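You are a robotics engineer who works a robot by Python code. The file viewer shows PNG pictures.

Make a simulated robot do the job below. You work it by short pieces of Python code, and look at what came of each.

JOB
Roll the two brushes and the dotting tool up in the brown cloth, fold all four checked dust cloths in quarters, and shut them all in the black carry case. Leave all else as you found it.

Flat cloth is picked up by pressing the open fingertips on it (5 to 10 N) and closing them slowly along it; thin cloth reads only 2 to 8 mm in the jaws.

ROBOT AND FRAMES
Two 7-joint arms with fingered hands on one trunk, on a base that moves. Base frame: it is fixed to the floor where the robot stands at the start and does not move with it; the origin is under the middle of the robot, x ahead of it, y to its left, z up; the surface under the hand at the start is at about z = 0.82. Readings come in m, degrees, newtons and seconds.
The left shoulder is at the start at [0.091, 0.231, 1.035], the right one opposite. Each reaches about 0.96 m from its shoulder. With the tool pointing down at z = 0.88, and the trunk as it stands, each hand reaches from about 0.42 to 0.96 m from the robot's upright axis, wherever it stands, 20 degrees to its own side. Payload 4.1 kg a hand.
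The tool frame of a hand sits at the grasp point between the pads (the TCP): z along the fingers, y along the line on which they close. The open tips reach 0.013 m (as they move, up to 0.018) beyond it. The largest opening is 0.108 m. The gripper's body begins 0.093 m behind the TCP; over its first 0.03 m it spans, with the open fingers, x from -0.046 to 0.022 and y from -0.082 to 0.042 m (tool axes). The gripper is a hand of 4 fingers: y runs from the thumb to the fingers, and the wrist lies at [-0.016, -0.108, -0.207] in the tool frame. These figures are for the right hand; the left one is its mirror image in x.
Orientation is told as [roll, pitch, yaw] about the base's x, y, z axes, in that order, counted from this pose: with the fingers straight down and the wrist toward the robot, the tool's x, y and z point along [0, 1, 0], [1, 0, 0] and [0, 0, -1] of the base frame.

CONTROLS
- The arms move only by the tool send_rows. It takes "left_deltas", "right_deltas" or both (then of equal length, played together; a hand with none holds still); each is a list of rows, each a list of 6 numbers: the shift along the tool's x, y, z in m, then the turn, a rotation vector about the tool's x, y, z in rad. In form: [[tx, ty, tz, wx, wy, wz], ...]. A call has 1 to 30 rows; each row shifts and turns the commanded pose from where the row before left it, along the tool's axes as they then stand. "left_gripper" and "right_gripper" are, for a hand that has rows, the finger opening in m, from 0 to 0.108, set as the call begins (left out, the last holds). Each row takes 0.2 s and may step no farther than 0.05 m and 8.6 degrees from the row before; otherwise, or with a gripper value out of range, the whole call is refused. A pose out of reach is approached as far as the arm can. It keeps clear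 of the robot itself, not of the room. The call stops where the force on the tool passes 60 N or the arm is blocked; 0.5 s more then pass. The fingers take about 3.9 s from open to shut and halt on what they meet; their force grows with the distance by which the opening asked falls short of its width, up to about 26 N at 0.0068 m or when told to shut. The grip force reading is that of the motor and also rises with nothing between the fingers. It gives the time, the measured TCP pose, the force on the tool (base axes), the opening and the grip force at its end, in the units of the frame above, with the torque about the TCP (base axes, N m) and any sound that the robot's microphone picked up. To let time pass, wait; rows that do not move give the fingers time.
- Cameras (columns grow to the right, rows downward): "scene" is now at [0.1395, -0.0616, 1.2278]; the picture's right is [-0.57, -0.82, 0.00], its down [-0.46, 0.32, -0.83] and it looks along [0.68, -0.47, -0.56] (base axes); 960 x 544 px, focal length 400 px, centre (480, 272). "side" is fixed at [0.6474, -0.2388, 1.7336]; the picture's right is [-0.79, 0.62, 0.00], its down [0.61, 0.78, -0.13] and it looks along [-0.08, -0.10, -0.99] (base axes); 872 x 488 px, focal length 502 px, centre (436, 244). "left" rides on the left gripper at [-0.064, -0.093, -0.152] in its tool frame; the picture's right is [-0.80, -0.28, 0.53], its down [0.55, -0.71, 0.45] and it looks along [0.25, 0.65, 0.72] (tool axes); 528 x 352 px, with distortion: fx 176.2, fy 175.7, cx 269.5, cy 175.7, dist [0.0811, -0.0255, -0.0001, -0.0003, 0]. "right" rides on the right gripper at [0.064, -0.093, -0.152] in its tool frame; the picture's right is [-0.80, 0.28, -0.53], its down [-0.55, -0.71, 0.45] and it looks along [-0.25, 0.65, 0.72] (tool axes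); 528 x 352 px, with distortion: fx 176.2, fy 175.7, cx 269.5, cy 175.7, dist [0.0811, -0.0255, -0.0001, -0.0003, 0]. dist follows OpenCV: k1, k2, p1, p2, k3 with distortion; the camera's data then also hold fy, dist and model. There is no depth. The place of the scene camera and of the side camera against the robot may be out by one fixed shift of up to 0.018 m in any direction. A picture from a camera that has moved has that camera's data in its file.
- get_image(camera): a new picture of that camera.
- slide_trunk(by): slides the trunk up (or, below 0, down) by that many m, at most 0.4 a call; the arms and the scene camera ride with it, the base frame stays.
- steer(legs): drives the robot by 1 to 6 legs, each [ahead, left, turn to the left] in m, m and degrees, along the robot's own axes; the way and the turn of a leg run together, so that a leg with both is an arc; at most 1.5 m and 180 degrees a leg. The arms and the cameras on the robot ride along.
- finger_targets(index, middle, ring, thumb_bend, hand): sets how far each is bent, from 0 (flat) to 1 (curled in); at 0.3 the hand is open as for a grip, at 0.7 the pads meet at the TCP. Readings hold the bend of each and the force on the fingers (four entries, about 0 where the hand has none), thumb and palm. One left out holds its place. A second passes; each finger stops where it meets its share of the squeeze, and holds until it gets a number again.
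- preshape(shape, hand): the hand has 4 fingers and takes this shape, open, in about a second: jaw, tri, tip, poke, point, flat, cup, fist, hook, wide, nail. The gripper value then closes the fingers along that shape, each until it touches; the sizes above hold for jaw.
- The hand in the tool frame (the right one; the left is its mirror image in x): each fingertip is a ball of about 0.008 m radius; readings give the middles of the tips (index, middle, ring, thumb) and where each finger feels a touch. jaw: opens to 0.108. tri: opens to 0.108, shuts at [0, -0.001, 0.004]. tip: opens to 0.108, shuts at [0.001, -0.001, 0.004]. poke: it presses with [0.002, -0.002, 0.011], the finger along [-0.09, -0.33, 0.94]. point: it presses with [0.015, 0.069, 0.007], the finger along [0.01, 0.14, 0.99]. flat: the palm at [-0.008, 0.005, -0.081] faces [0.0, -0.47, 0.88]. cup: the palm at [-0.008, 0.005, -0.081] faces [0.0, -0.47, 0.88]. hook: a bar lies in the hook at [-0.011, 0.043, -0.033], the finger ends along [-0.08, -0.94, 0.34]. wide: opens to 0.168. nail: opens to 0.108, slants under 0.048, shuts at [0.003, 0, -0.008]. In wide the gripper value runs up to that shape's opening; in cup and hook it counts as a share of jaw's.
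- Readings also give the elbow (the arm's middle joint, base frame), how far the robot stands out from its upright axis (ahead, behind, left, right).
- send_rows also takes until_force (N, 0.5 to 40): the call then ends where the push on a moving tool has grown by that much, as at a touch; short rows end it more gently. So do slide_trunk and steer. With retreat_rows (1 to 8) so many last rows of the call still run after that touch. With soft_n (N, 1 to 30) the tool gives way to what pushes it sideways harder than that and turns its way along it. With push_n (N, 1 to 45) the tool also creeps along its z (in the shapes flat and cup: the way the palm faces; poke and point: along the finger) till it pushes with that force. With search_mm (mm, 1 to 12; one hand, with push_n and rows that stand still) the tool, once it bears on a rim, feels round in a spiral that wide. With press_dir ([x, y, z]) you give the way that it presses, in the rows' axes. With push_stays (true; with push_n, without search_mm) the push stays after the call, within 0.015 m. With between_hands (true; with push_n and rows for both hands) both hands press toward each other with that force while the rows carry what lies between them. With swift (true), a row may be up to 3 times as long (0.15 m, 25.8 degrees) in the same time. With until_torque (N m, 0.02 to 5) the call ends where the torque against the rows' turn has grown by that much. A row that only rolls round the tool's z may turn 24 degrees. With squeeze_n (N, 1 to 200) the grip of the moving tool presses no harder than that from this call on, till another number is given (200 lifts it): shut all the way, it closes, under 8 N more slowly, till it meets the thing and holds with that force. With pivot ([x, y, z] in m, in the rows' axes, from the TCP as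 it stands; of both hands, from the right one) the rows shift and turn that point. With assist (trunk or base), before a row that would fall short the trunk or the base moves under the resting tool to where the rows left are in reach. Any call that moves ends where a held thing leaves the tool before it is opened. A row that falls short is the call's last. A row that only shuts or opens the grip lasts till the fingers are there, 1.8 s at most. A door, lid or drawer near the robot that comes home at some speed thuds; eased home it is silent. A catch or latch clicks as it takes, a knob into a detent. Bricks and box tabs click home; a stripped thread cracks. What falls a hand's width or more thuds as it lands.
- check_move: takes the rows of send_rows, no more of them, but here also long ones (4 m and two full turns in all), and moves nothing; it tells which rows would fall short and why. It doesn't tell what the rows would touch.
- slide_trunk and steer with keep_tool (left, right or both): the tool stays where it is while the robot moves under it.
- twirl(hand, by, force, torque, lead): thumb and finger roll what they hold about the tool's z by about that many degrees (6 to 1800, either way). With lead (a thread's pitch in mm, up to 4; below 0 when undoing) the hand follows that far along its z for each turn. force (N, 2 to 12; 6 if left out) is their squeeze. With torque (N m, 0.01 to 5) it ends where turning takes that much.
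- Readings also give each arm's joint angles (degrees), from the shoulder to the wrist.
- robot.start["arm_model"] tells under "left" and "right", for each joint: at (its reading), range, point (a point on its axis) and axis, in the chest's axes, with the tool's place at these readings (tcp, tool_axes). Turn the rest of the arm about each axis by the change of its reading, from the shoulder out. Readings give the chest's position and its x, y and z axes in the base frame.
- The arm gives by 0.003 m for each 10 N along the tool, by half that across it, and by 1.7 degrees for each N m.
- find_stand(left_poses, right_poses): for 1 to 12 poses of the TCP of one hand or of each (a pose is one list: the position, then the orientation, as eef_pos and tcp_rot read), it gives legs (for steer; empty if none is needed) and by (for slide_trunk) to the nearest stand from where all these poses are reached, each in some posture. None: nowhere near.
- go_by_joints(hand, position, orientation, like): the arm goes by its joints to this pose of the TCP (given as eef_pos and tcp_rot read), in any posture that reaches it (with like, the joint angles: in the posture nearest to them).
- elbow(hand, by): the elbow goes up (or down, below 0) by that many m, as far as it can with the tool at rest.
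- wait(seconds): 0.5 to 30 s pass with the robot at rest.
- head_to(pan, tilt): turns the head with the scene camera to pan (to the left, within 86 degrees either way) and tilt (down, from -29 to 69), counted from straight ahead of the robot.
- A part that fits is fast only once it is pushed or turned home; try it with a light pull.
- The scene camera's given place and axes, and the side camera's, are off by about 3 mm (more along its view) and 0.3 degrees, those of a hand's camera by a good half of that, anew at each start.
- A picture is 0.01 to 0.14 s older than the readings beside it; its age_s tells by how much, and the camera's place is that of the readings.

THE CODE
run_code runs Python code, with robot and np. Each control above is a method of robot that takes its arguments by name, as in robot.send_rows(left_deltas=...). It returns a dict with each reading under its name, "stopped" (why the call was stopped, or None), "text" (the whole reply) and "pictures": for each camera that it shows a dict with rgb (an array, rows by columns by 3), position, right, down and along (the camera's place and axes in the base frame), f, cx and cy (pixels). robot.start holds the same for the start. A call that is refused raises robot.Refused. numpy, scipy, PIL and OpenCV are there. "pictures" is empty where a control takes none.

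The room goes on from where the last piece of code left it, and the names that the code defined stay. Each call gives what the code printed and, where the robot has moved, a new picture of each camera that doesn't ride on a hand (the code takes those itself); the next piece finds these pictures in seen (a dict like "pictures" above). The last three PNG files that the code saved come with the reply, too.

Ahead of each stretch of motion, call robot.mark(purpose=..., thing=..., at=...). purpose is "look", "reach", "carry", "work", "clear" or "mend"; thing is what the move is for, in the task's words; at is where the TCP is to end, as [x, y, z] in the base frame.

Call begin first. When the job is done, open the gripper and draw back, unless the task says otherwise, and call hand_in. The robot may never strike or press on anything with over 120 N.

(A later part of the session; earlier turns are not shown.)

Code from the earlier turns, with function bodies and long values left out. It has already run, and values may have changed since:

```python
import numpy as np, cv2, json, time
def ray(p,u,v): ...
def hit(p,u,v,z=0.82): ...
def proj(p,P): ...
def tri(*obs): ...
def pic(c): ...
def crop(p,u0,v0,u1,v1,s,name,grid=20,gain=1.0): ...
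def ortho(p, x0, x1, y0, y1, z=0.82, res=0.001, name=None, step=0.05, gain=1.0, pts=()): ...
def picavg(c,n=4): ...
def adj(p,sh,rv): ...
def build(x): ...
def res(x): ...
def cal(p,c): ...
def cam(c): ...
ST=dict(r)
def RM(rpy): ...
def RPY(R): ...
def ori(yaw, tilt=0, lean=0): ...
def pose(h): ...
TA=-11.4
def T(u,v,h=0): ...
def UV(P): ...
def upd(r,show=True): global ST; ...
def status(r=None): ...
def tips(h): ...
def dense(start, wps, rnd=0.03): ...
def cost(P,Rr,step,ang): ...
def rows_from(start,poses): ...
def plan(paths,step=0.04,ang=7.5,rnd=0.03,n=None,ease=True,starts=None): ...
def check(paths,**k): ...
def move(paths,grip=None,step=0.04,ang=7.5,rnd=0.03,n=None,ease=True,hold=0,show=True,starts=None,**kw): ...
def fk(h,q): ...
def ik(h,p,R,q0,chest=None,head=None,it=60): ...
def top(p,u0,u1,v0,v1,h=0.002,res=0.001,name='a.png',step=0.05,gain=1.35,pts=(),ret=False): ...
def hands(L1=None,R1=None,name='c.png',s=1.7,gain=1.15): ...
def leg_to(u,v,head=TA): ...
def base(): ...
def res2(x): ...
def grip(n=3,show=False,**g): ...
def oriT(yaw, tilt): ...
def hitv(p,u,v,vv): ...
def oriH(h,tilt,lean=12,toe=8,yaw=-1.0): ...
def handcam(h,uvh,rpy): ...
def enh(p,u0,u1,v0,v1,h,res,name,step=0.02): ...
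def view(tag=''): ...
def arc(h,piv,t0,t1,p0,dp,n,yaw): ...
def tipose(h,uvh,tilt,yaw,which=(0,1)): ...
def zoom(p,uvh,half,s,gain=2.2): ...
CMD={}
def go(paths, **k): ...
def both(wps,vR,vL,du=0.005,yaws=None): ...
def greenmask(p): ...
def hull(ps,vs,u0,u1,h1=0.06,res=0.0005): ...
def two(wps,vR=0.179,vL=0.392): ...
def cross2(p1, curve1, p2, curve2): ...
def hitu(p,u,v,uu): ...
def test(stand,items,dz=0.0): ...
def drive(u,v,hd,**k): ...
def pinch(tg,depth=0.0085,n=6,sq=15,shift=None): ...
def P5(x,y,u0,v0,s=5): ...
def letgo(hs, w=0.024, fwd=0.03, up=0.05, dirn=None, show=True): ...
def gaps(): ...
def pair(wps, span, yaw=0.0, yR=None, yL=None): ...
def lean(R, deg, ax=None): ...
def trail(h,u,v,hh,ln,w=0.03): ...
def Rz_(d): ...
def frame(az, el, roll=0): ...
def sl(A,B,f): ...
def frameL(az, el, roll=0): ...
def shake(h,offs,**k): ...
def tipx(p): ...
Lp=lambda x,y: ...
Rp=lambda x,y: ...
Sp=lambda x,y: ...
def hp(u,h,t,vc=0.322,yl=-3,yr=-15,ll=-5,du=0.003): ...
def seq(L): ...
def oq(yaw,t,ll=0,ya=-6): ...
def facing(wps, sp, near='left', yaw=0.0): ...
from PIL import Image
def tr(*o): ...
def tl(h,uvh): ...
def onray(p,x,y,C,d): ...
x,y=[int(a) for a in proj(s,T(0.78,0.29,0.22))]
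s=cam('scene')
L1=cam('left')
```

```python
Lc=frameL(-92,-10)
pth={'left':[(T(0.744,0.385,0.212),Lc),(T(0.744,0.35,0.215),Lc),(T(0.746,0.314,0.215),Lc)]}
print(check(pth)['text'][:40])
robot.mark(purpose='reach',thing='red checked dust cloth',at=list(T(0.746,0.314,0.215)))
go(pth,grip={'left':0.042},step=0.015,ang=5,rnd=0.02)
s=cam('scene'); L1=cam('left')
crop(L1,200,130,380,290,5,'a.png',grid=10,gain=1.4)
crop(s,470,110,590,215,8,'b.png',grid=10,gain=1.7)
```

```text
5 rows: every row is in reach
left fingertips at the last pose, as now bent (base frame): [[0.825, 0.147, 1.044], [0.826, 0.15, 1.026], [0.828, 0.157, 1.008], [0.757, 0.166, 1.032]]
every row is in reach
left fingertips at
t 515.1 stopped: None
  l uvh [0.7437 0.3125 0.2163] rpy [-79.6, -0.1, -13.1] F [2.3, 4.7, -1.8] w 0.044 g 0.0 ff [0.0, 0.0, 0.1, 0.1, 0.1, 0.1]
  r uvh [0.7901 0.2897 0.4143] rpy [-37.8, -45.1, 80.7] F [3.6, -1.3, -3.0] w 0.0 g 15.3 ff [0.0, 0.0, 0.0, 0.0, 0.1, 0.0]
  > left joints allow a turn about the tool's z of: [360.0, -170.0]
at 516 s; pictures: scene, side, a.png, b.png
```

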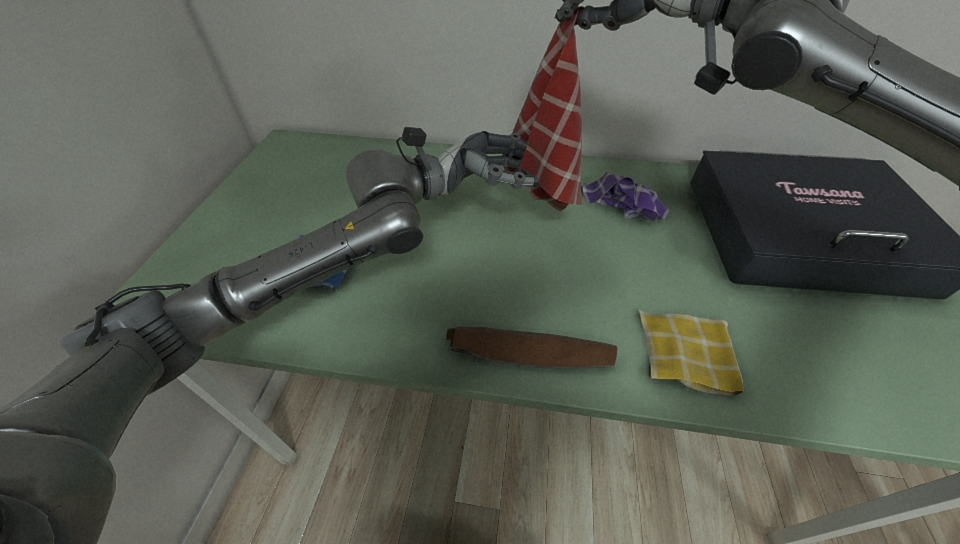

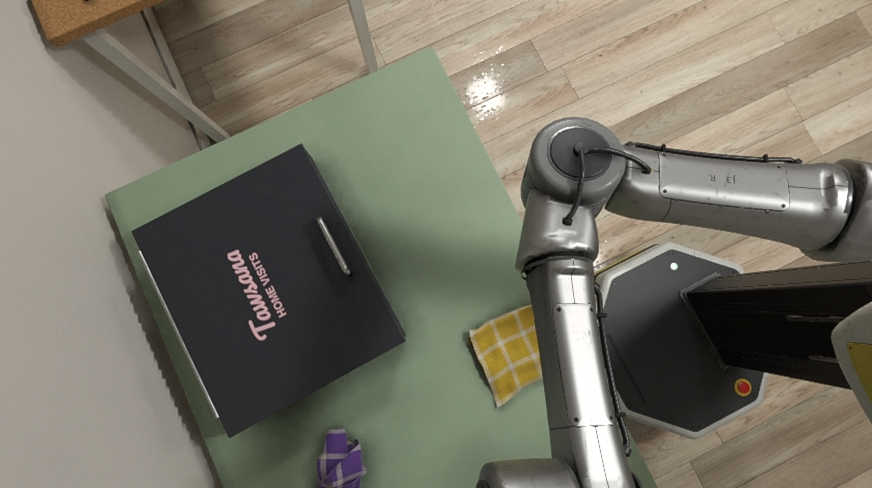

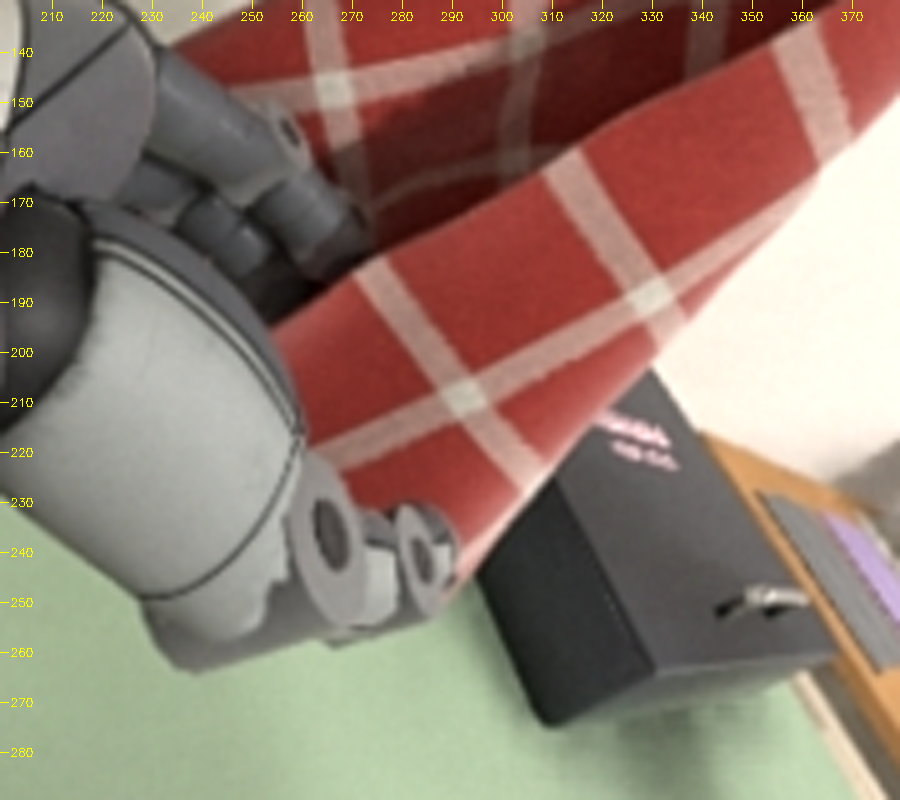

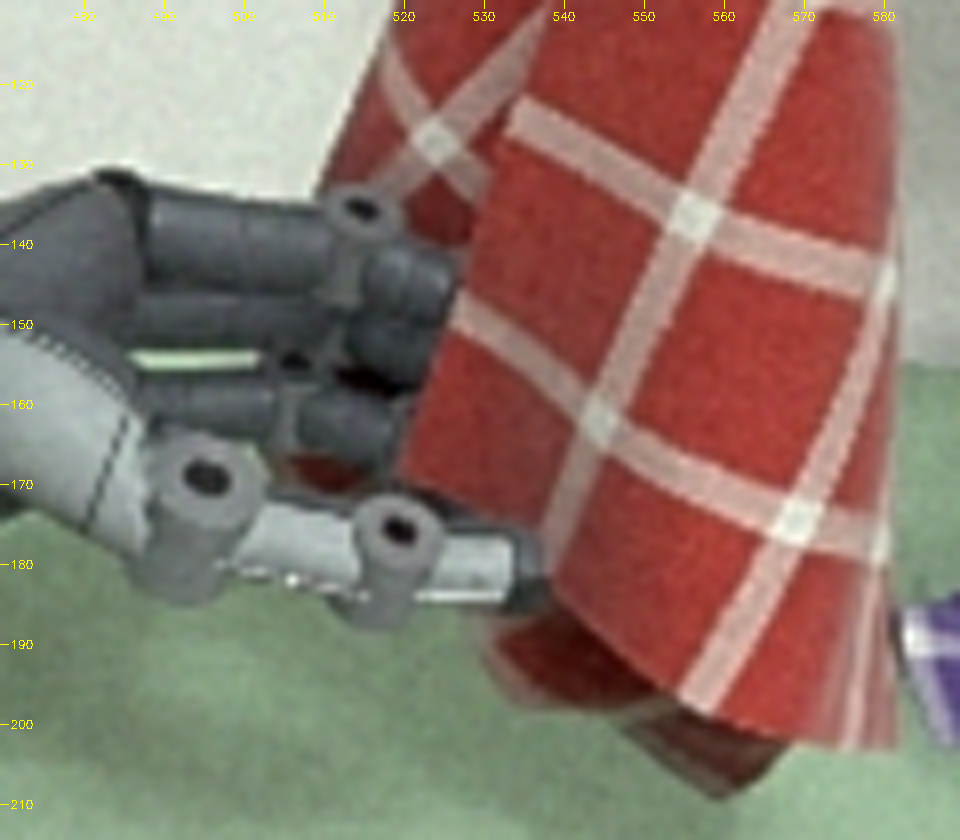

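```python
u1=tr((L1,273.5,182),(s,526,147.5)); tl('left',u1)
x=tr((L1,292.5,209),(s,544.5,162.5)); tl('left',x)
u2=tr((L1,312,160.5),(s,533.5,124)); tl('left',u2)
x2=tr((L1,329.5,189),(s,556,136.5))
nn=u1+(u1-u2)*0.9; e1=x+(x-x2)*0.9
tl('left',nn); tl('left',e1); tl('left',(u1+e1)/2)
```

```text
[0.761 0.327 0.239] [0.0001 0.0001]
    tool [-0.02   0.017 -0.019]
[0.74  0.296 0.23 ] [0.001 0.001]
    tool [-0.017 -0.003  0.013]
[0.756 0.319 0.281] [0.0006 0.0006]
    tool [-0.063  0.012 -0.019]
[0.74  0.286 0.273] [0.0002 0.0002]
    tool [ 0.019  0.021 -0.018]
    tool [ 0.023 -0.003  0.011]
    tool [ 0.002  0.007 -0.004]
at 516 s; pictures: none, as the robot has not moved
```

```python
p,R=CMD['left']
go({'left':[(p+R@np.array([0.002,0.007,-0.005]),R)]},n=7,ease=False,grip={'left':0.0},squeeze_n=15,show=False); gaps()
s=cam('scene'); L1=cam('left')
crop(L1,200,130,380,290,5,'a.png',grid=10,gain=1.4)
crop(s,470,110,590,215,8,'b.png',grid=10,gain=1.7)
sp=0.222
E=hp(0.79,0.335,-5,vc=0.33)
La=CMD['left'][1]; Ra=CMD['right'][1]
pth={'left':[(T(0.755,0.385,0.245),sl(La,E['left'][1],0.3)),(T(0.77,0.43,0.295),sl(La,E['left'][1],0.65)),E['left']],
     'right':[(T(0.79,0.265,0.405),sl(Ra,E['right'][1],0.33)),(T(0.79,0.238,0.38),sl(Ra,E['right'][1],0.66)),E['right']]}
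for a,b in zip(pth['left'],pth['right']): print(np.linalg.norm(a[0]-b[0]).round(3))
print(check(pth)['text'][:200].split('\n')[0])
```

```text
gaps {'left': (0.0183, 0.1), 'right': (0.0118, 15.2)}
0.203
0.211
0.222
15 rows: every row is in reach
left fingertips at the last pose, as now bent (base frame): [[0.864, 0.264, 1.153], [0.869, 0.285, 1.15], [0.873, 0.301, 1.153], [0.857, 0.276, 1.151]]
right fingertips at the last pose, as now bent (base frame): [[0.825, 0.064, 1.151], [0.813, 0.05, 1.151], [0.806, 0.034, 1.155], [0.81, 0.064, 1.151]]
every row is in reach
at 522 s; pictures: scene, side, a.png, b.png
```

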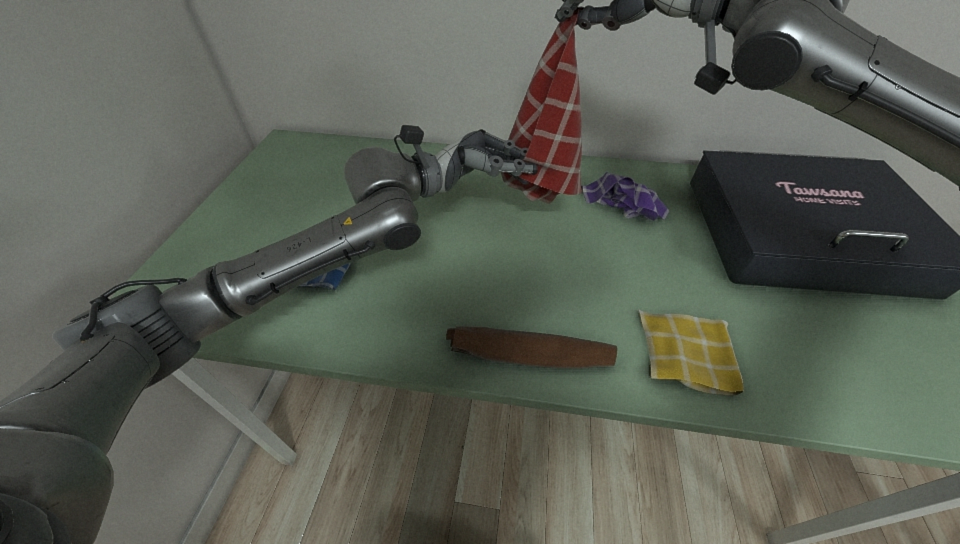

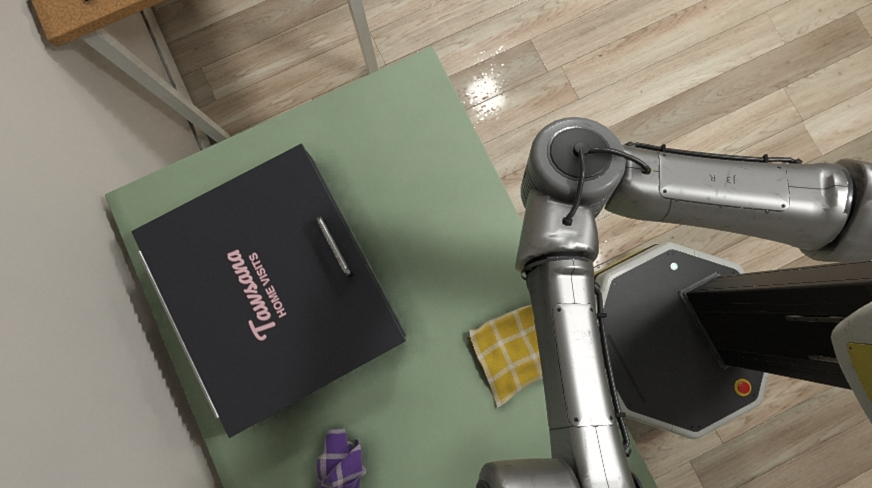

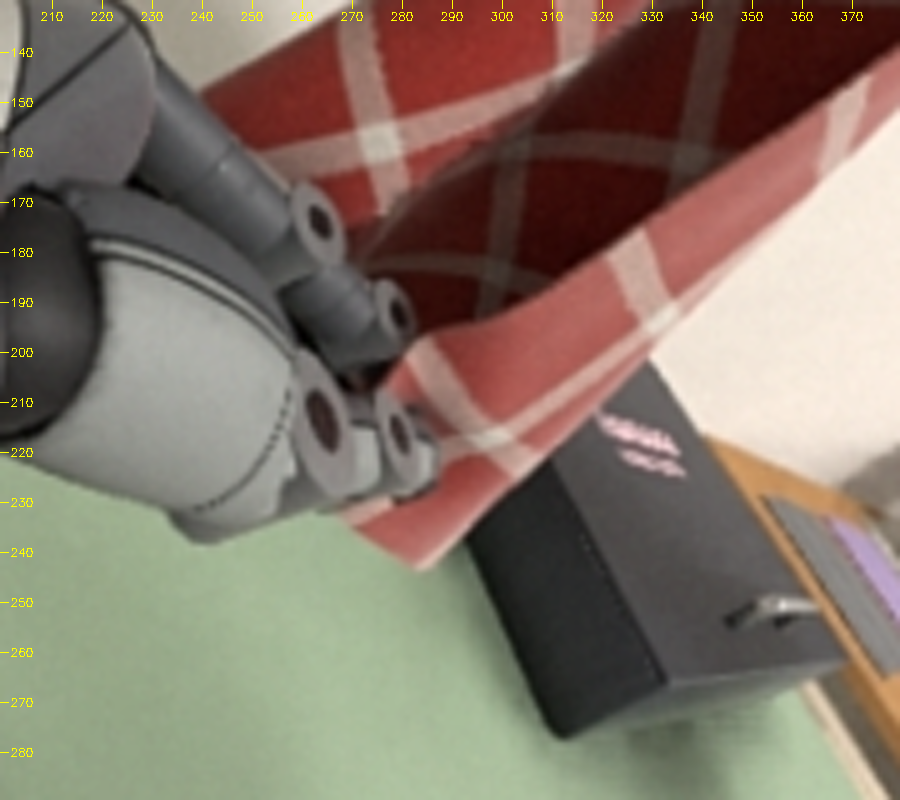

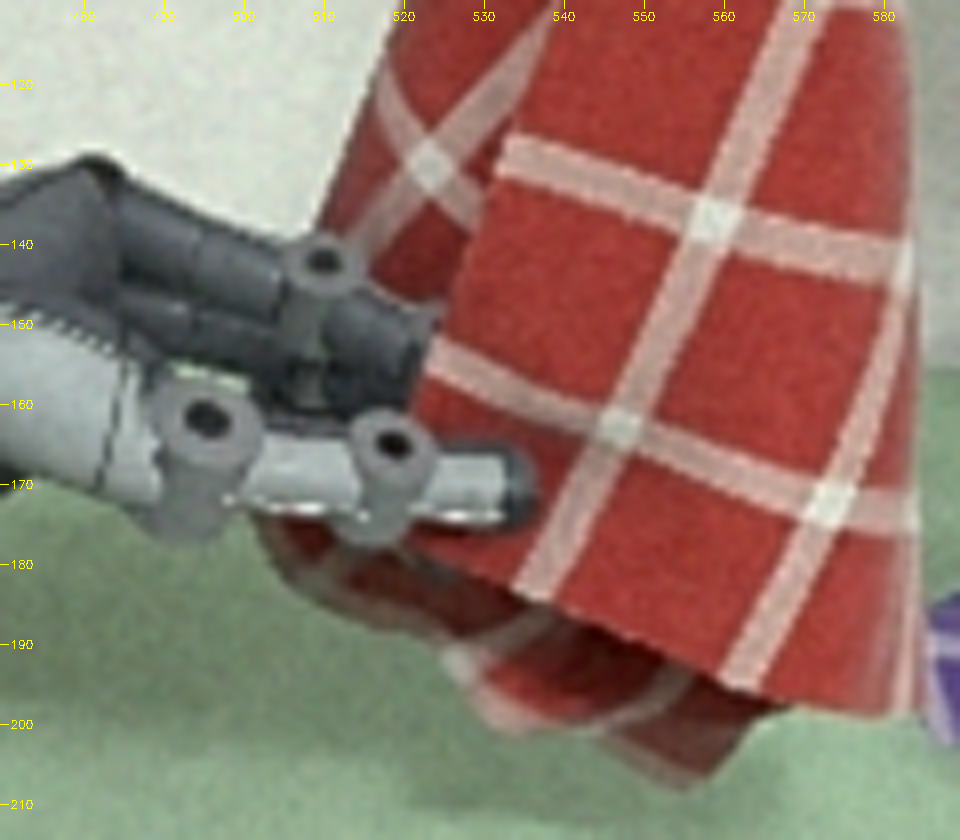

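```python
grip(n=2,left=0.0,squeeze_n=15); g=gaps()
if ST['left_grip force']>10 if 'left_grip force' in ST else True:
    robot.mark(purpose='work',thing='red checked dust cloth',at=list(E['left'][0]))
    go(pth,step=0.02,ang=6,rnd=0.06); gaps()
s=cam('scene'); L1,R1=hands()
x,y=[int(a) for a in proj(s,T(0.79,0.33,0.2))]
crop(s,x-120,max(0,y-130),x+120,y+90,4,'a.png',gain=1.7)
print([k for k in ST if 'left' in k])
```

```text
gaps {'left': (0.0095, 15.0), 'right': (0.0118, 15.4)}
t 527.0 stopped: None
  l uvh [0.7891 0.4387 0.3373] rpy [-4.7, -5.4, -14.5] F [-1.9, -3.0, -0.7] w 0.0 g 15.2 ff [0.0, 0.0, 0.0, 0.0, 0.0, 0.0]
  r uvh [0.7896 0.2202 0.3337] rpy [1.5, -4.5, -26.7] F [-1.9, 4.4, -0.6] w 0.0 g 15.0 ff [0.1, 0.0, 0.0, 0.0, 0.0, 0.0]
  > left joints allow a turn about the tool's z of: [140.0, -60.0]
  > right joints allow a turn about the tool's z of: [110.0, -150.0]
gaps {'left': (0.0095, 15.2), 'right': (0.0104, 15.0)}
['left_eef_pos', 'left_tcp_rot', 'left_contact_force', 'left_moment', 'left_gripper_width', 'left_grip_force', 'left_shape', 'left_bend', 'left_finger forces', 'left_fingertips', 'left_joint angles', 'left_elbow', 'trunk travel left (down, up)', 'left_mean force', "left joints allow a turn about the tool's z of", 'left_touch']
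at 528 s; pictures: scene, side, c.png, a.png
```

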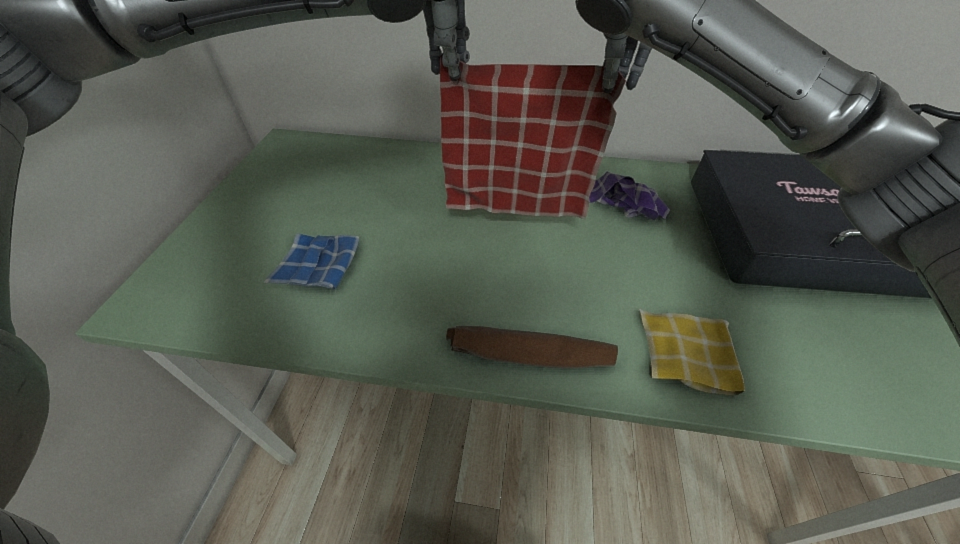

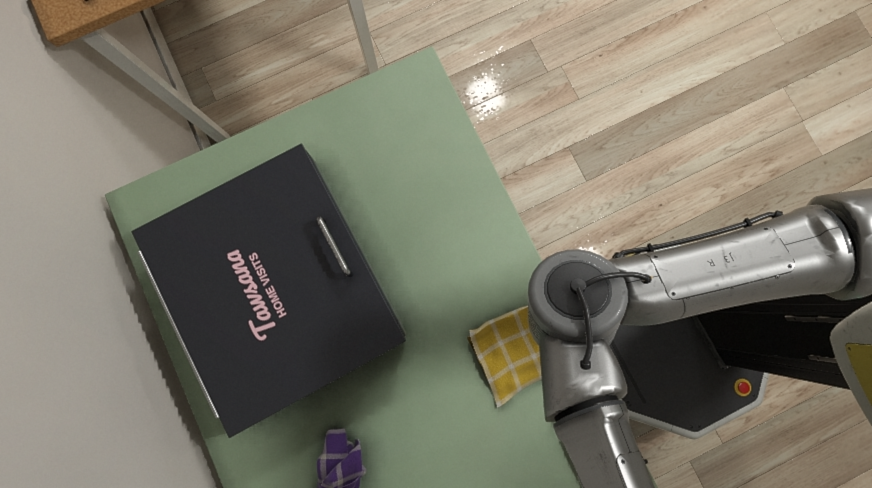

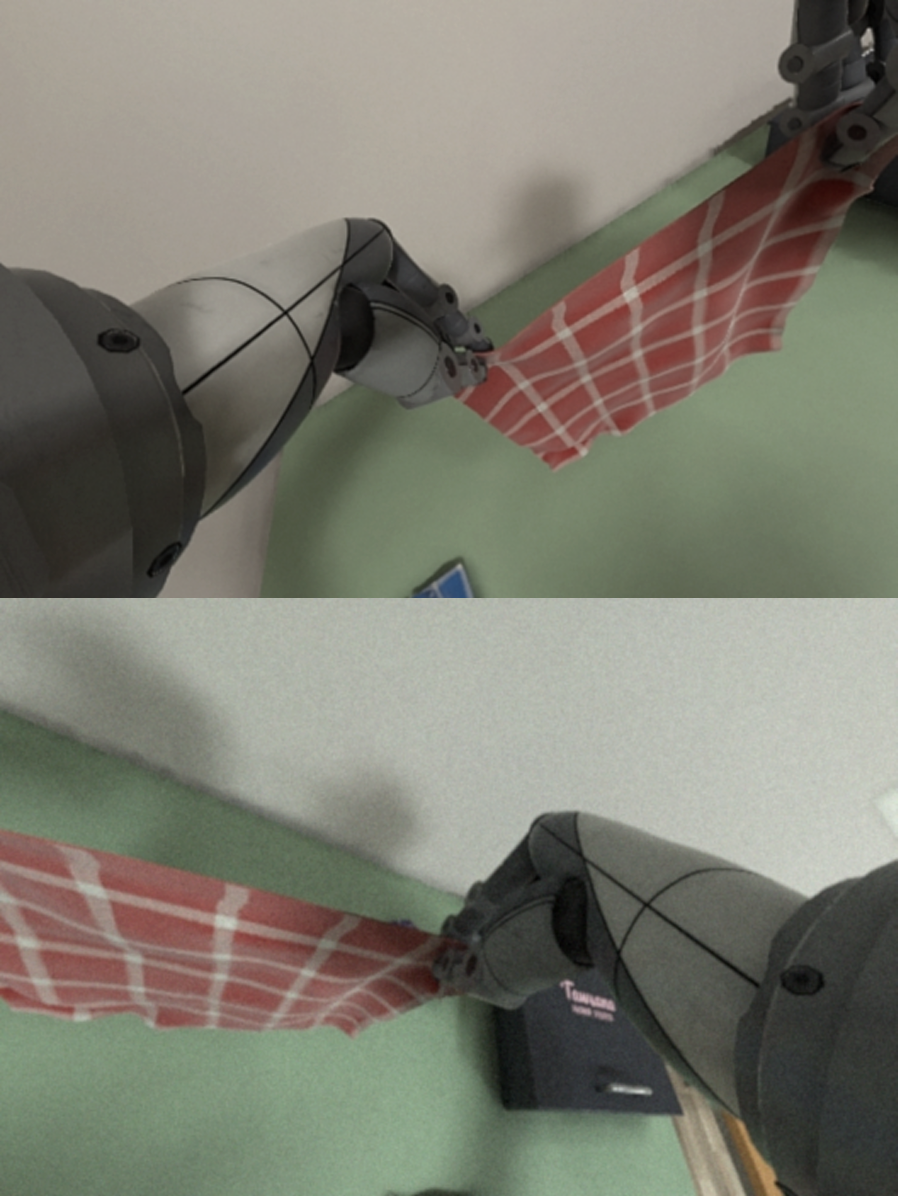

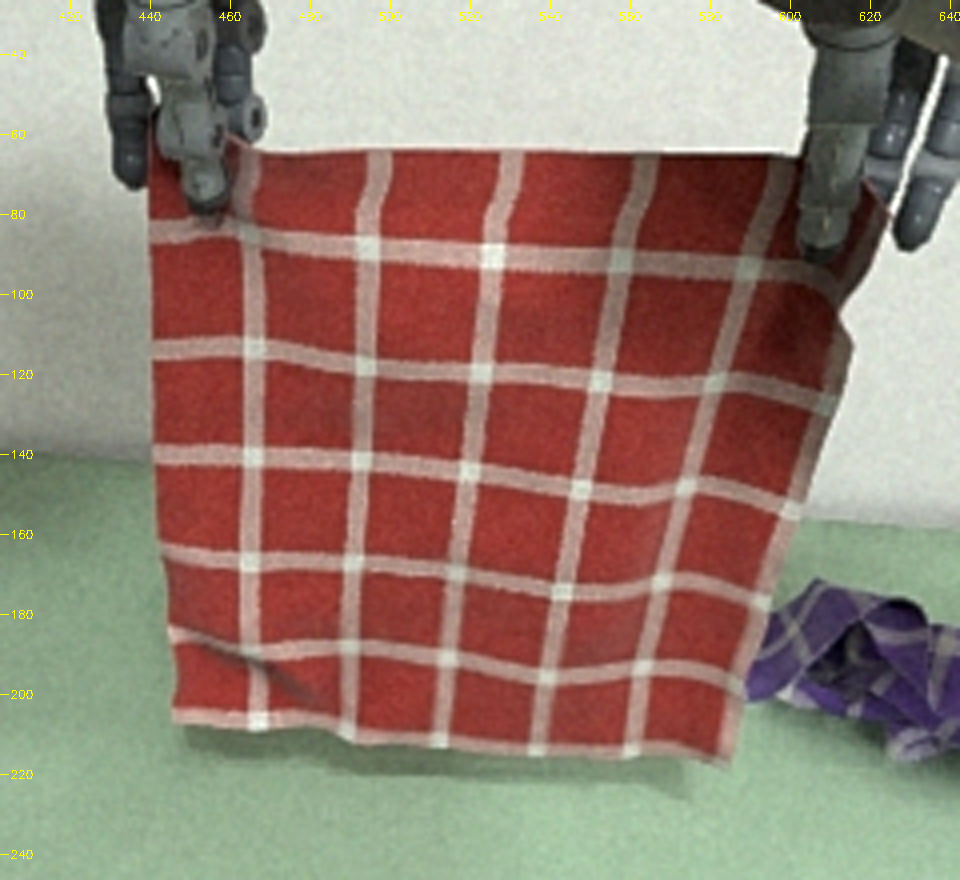

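```python
sp=0.217
pth=seq([hp(0.825,0.305,-6,vc=0.33),hp(0.835,0.272,-8,vc=0.33),hp(0.803,0.235,-6,vc=0.33),hp(0.738,0.18,0,vc=0.33),hp(0.66,0.125,6,vc=0.33)])
t=check(pth)['text']; print(t[:200].split('\n')[0])
robot.mark(purpose='work',thing='red checked dust cloth',at=list(T(0.66,0.33,0.125)))
if 'every row' in t: go(pth,step=0.014,ang=5,rnd=0.03); gaps()
s=cam('scene'); L1,R1=hands()
x,y=[int(a) for a in proj(s,T(0.72,0.33,0.05))]
crop(s,x-120,max(0,y-90),x+120,y+90,4,'a.png',gain=1.7)
```

```text
9 rows: every row is in reach
left fingertips at the last pose, as now bent (base frame): [[0.736, 0.288, 0.941], [0.74, 0.31, 0.941], [0.744, 0.326, 0.943], [0.73, 0.3, 0.943]]
right fingertips at the last pose, as now bent (base frame): [[0.698, 0.09, 0.94], [0.686, 0.076, 0.942], [0.68, 0.06, 0.946], [0.684, 0.089, 0.943]]
every row is in reach
t 536.5 stopped: None
  l uvh [0.6607 0.437  0.1265] rpy [-5.2, 5.7, -14.2] F [-1.0, -0.8, -0.9] w 0.0 g 15.2 ff [0.0, 0.1, 0.1, 0.1, 0.1, 0.0]
  r uvh [0.6587 0.2222 0.124 ] rpy [-1.7, 5.9, -26.3] F [-0.1, 3.0, -1.8] w 0.0 g 14.7 ff [0.0, 0.1, 0.0, 0.0, 0.0, 0.0]
  > left joints allow a turn about the tool's z of: [240.0, -80.0]
  > right joints allow a turn about the tool's z of: [70.0, -260.0]
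gaps {'left': (0.0095, 15.2), 'right': (0.0104, 14.7)}
at 536 s; pictures: scene, side, c.png, a.png
```

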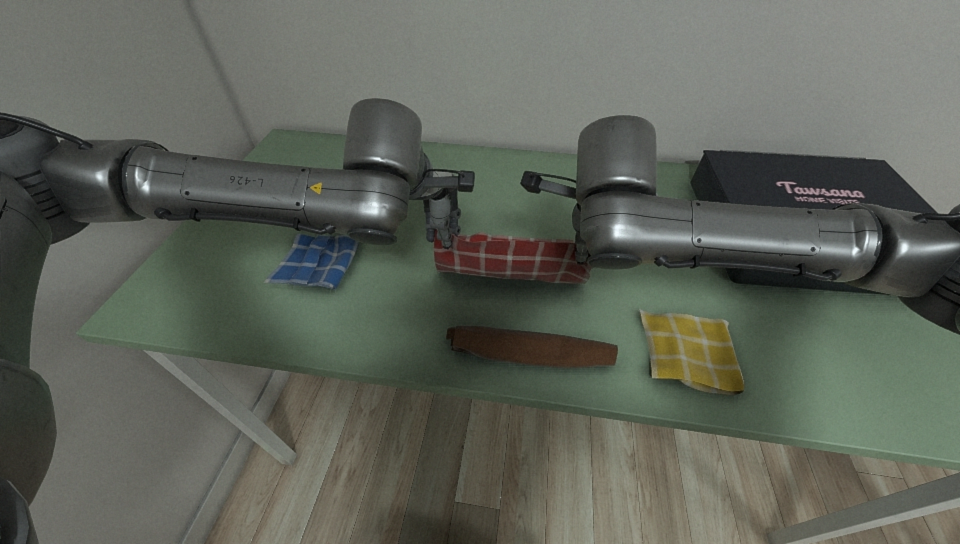

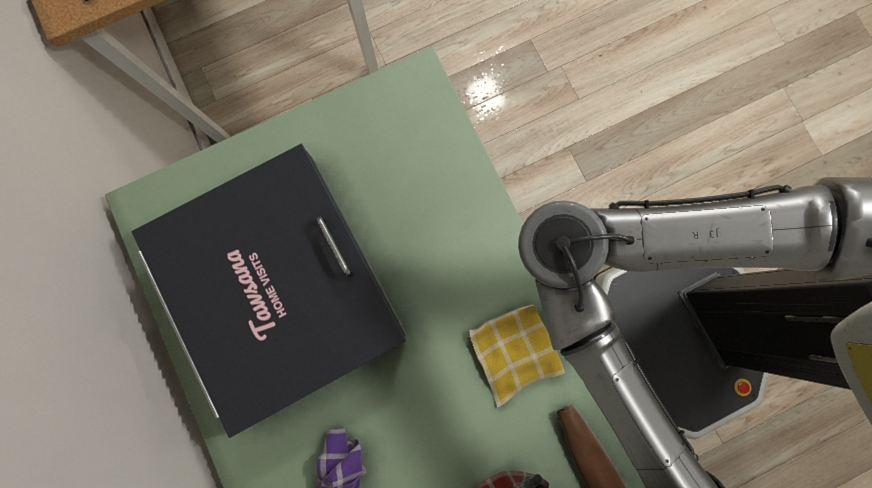

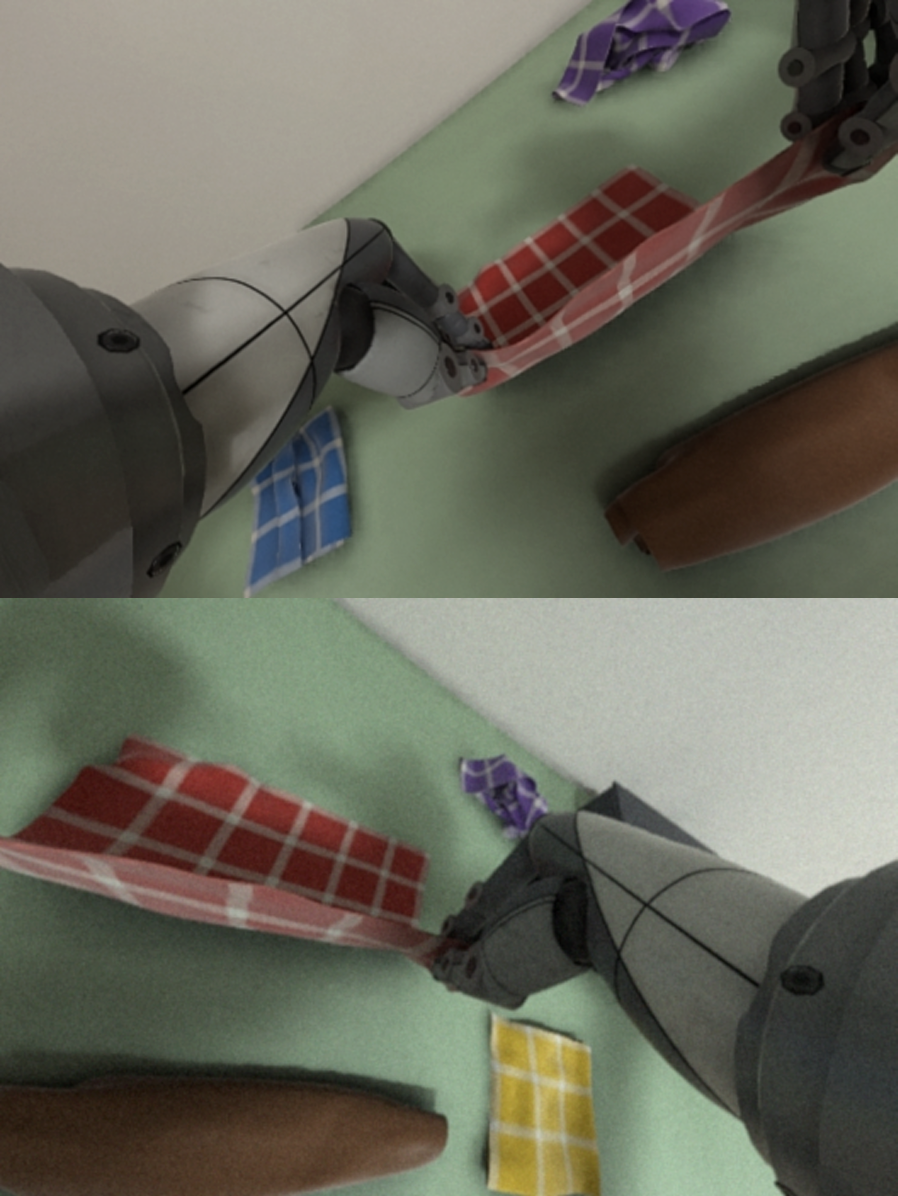

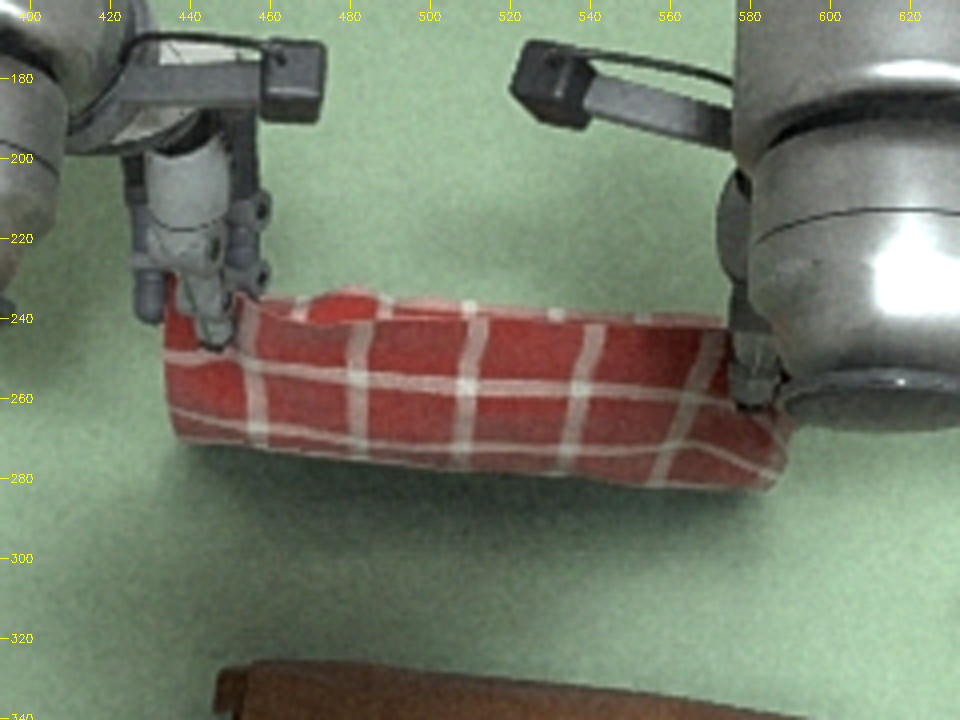

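```python
ims=[]
for p,g in ((L1,1.6),(R1,1.3)):
    top(p,0.66,0.88,0.16,0.50,h=0.003,res=0.0004,name='a.png',step=0.02,gain=g); ims.append(np.array(Image.open('a.png')))
Image.fromarray(np.vstack(ims)).save('a.png')
crop(R1,20,60,280,230,4,'b.png',grid=10,gain=1.3)
crop(L1,440,30,528,130,8,'c.png',grid=10,gain=2)
```

```text
at 536 s; pictures: a.png, b.png, c.png
```

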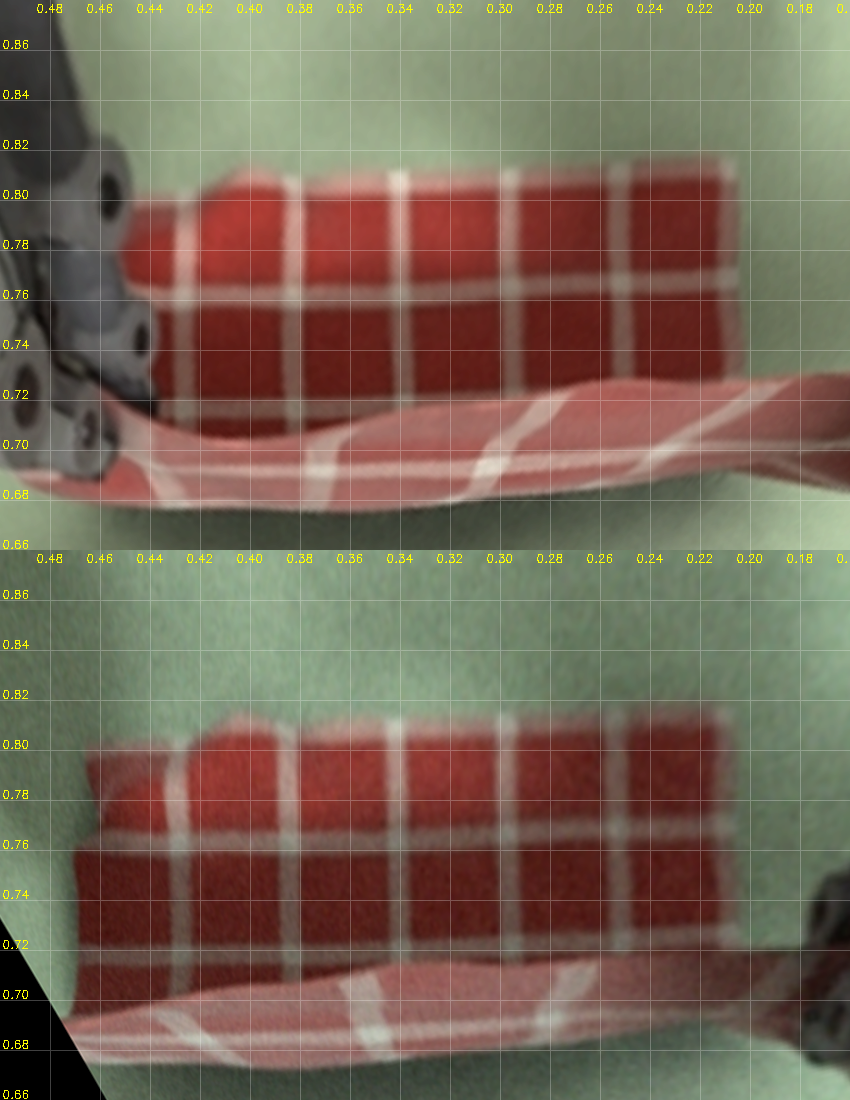

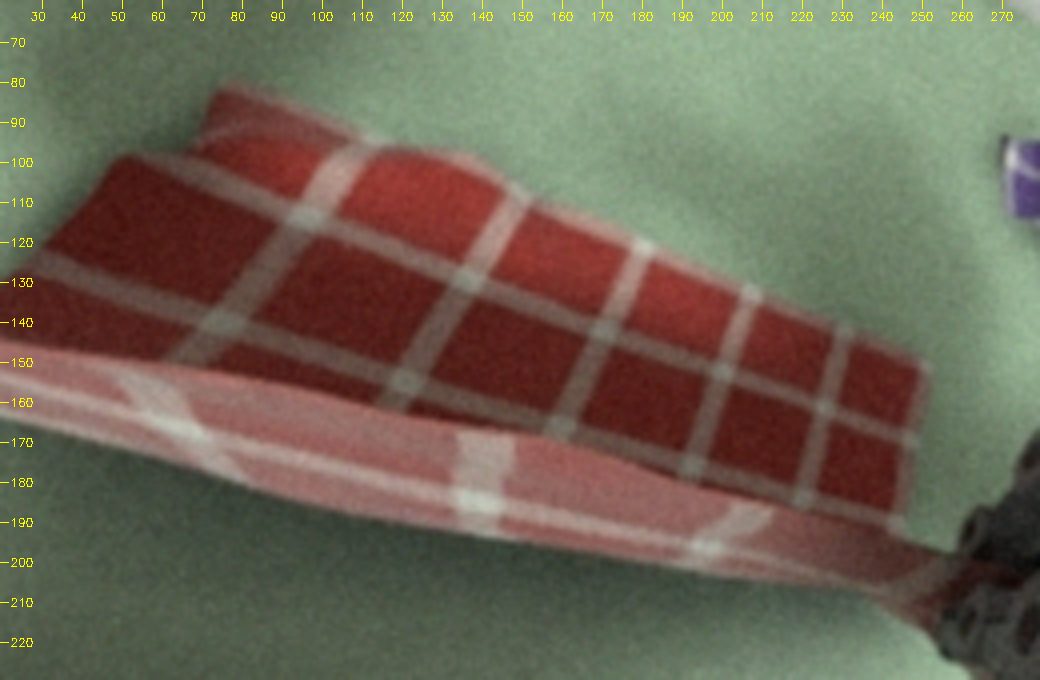

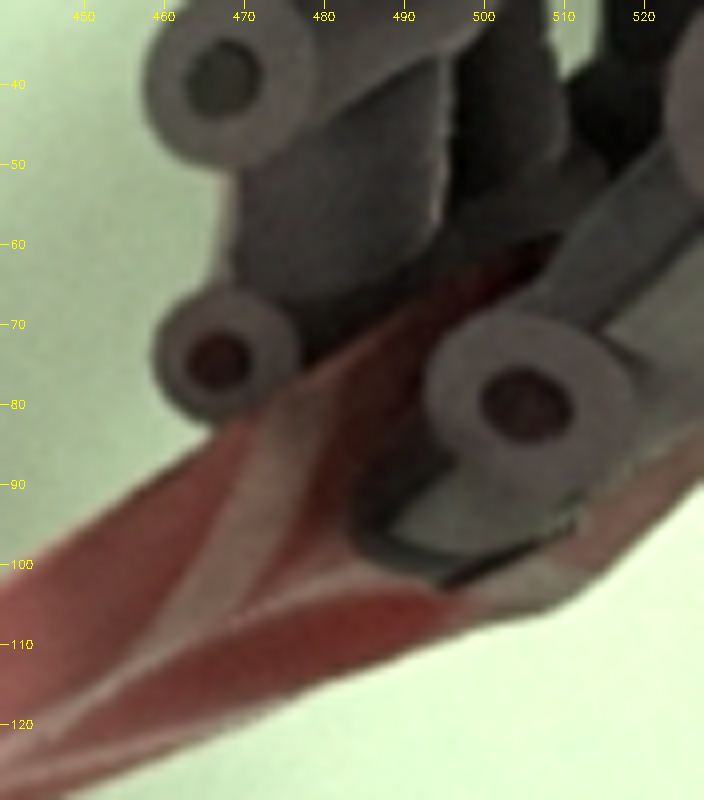

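```python
pth=seq([hp(0.70,0.112,14,vc=0.333,du=0),hp(0.745,0.085,24,vc=0.336,du=-0.003),hp(0.78,0.052,34,vc=0.337,du=-0.005),hp(0.797,0.023,40,vc=0.337,du=-0.006)])
t=check(pth)['text']; print(t[:500])
robot.mark(purpose='work',thing='red checked dust cloth',at=list(T(0.797,0.337,0.023)))
if 'every row' in t: go(pth,step=0.014,ang=5,rnd=0.03); gaps()
s=cam('scene'); L1,R1=hands()
ims=[]
for p,g in ((L1,1.6),(R1,1.3)):
    top(p,0.64,0.86,0.16,0.50,h=0.008,res=0.0004,name='a.png',step=0.02,gain=g); ims.append(np.array(Image.open('a.png')))
Image.fromarray(np.vstack(ims)).save('a.png')
```

```text
6 rows: every row is in reach
left fingertips at the last pose, as now bent (base frame): [[0.861, 0.269, 0.839], [0.864, 0.291, 0.839], [0.869, 0.306, 0.841], [0.856, 0.281, 0.846]]
right fingertips at the last pose, as now bent (base frame): [[0.83, 0.073, 0.836], [0.821, 0.058, 0.843], [0.817, 0.041, 0.848], [0.82, 0.071, 0.846]]
every row is in reach
left fingertips at the last pose, as now bent (base frame): [[0.861, 0.269, 0.839], [0.864, 0.291, 0.839], [0.869, 0.306, 0.841], [0.856, 0.281, 0.846]]
right fingertips at the last pose, as now bent (base frame): [[0.83, 0.073, 0.836], [0.821, 0.058, 0.843], [0.817, 0.041, 0.848], [0.82, 0.071, 0.846]]
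t 540.5 stopped: None
  l uvh [0.7892 0.4448 0.0248] rpy [-7.4, 39.6, -15.2] F [-1.7, -1.1, -1.7] w 0.0 g 15.5 ff [0.0, 0.0, 0.0, 0.0, 0.1, 0.1]
  r uvh [0.7965 0.2295 0.0217] rpy [-12.3, 38.3, -30.9] F [-1.5, 3.7, -1.8] w 0.0 g 15.2 ff [0.0, 0.1, 0.0, 0.0, 0.0, 0.1]
  > left joints allow a turn about the tool's z of: [40.0, -40.0]
  > right joints allow a turn about the tool's z of: [10.0, -50.0]
gaps {'left': (0.0089, 15.5), 'right': (0.0098, 15.2)}
at 541 s; pictures: scene, side, c.png, a.png
```

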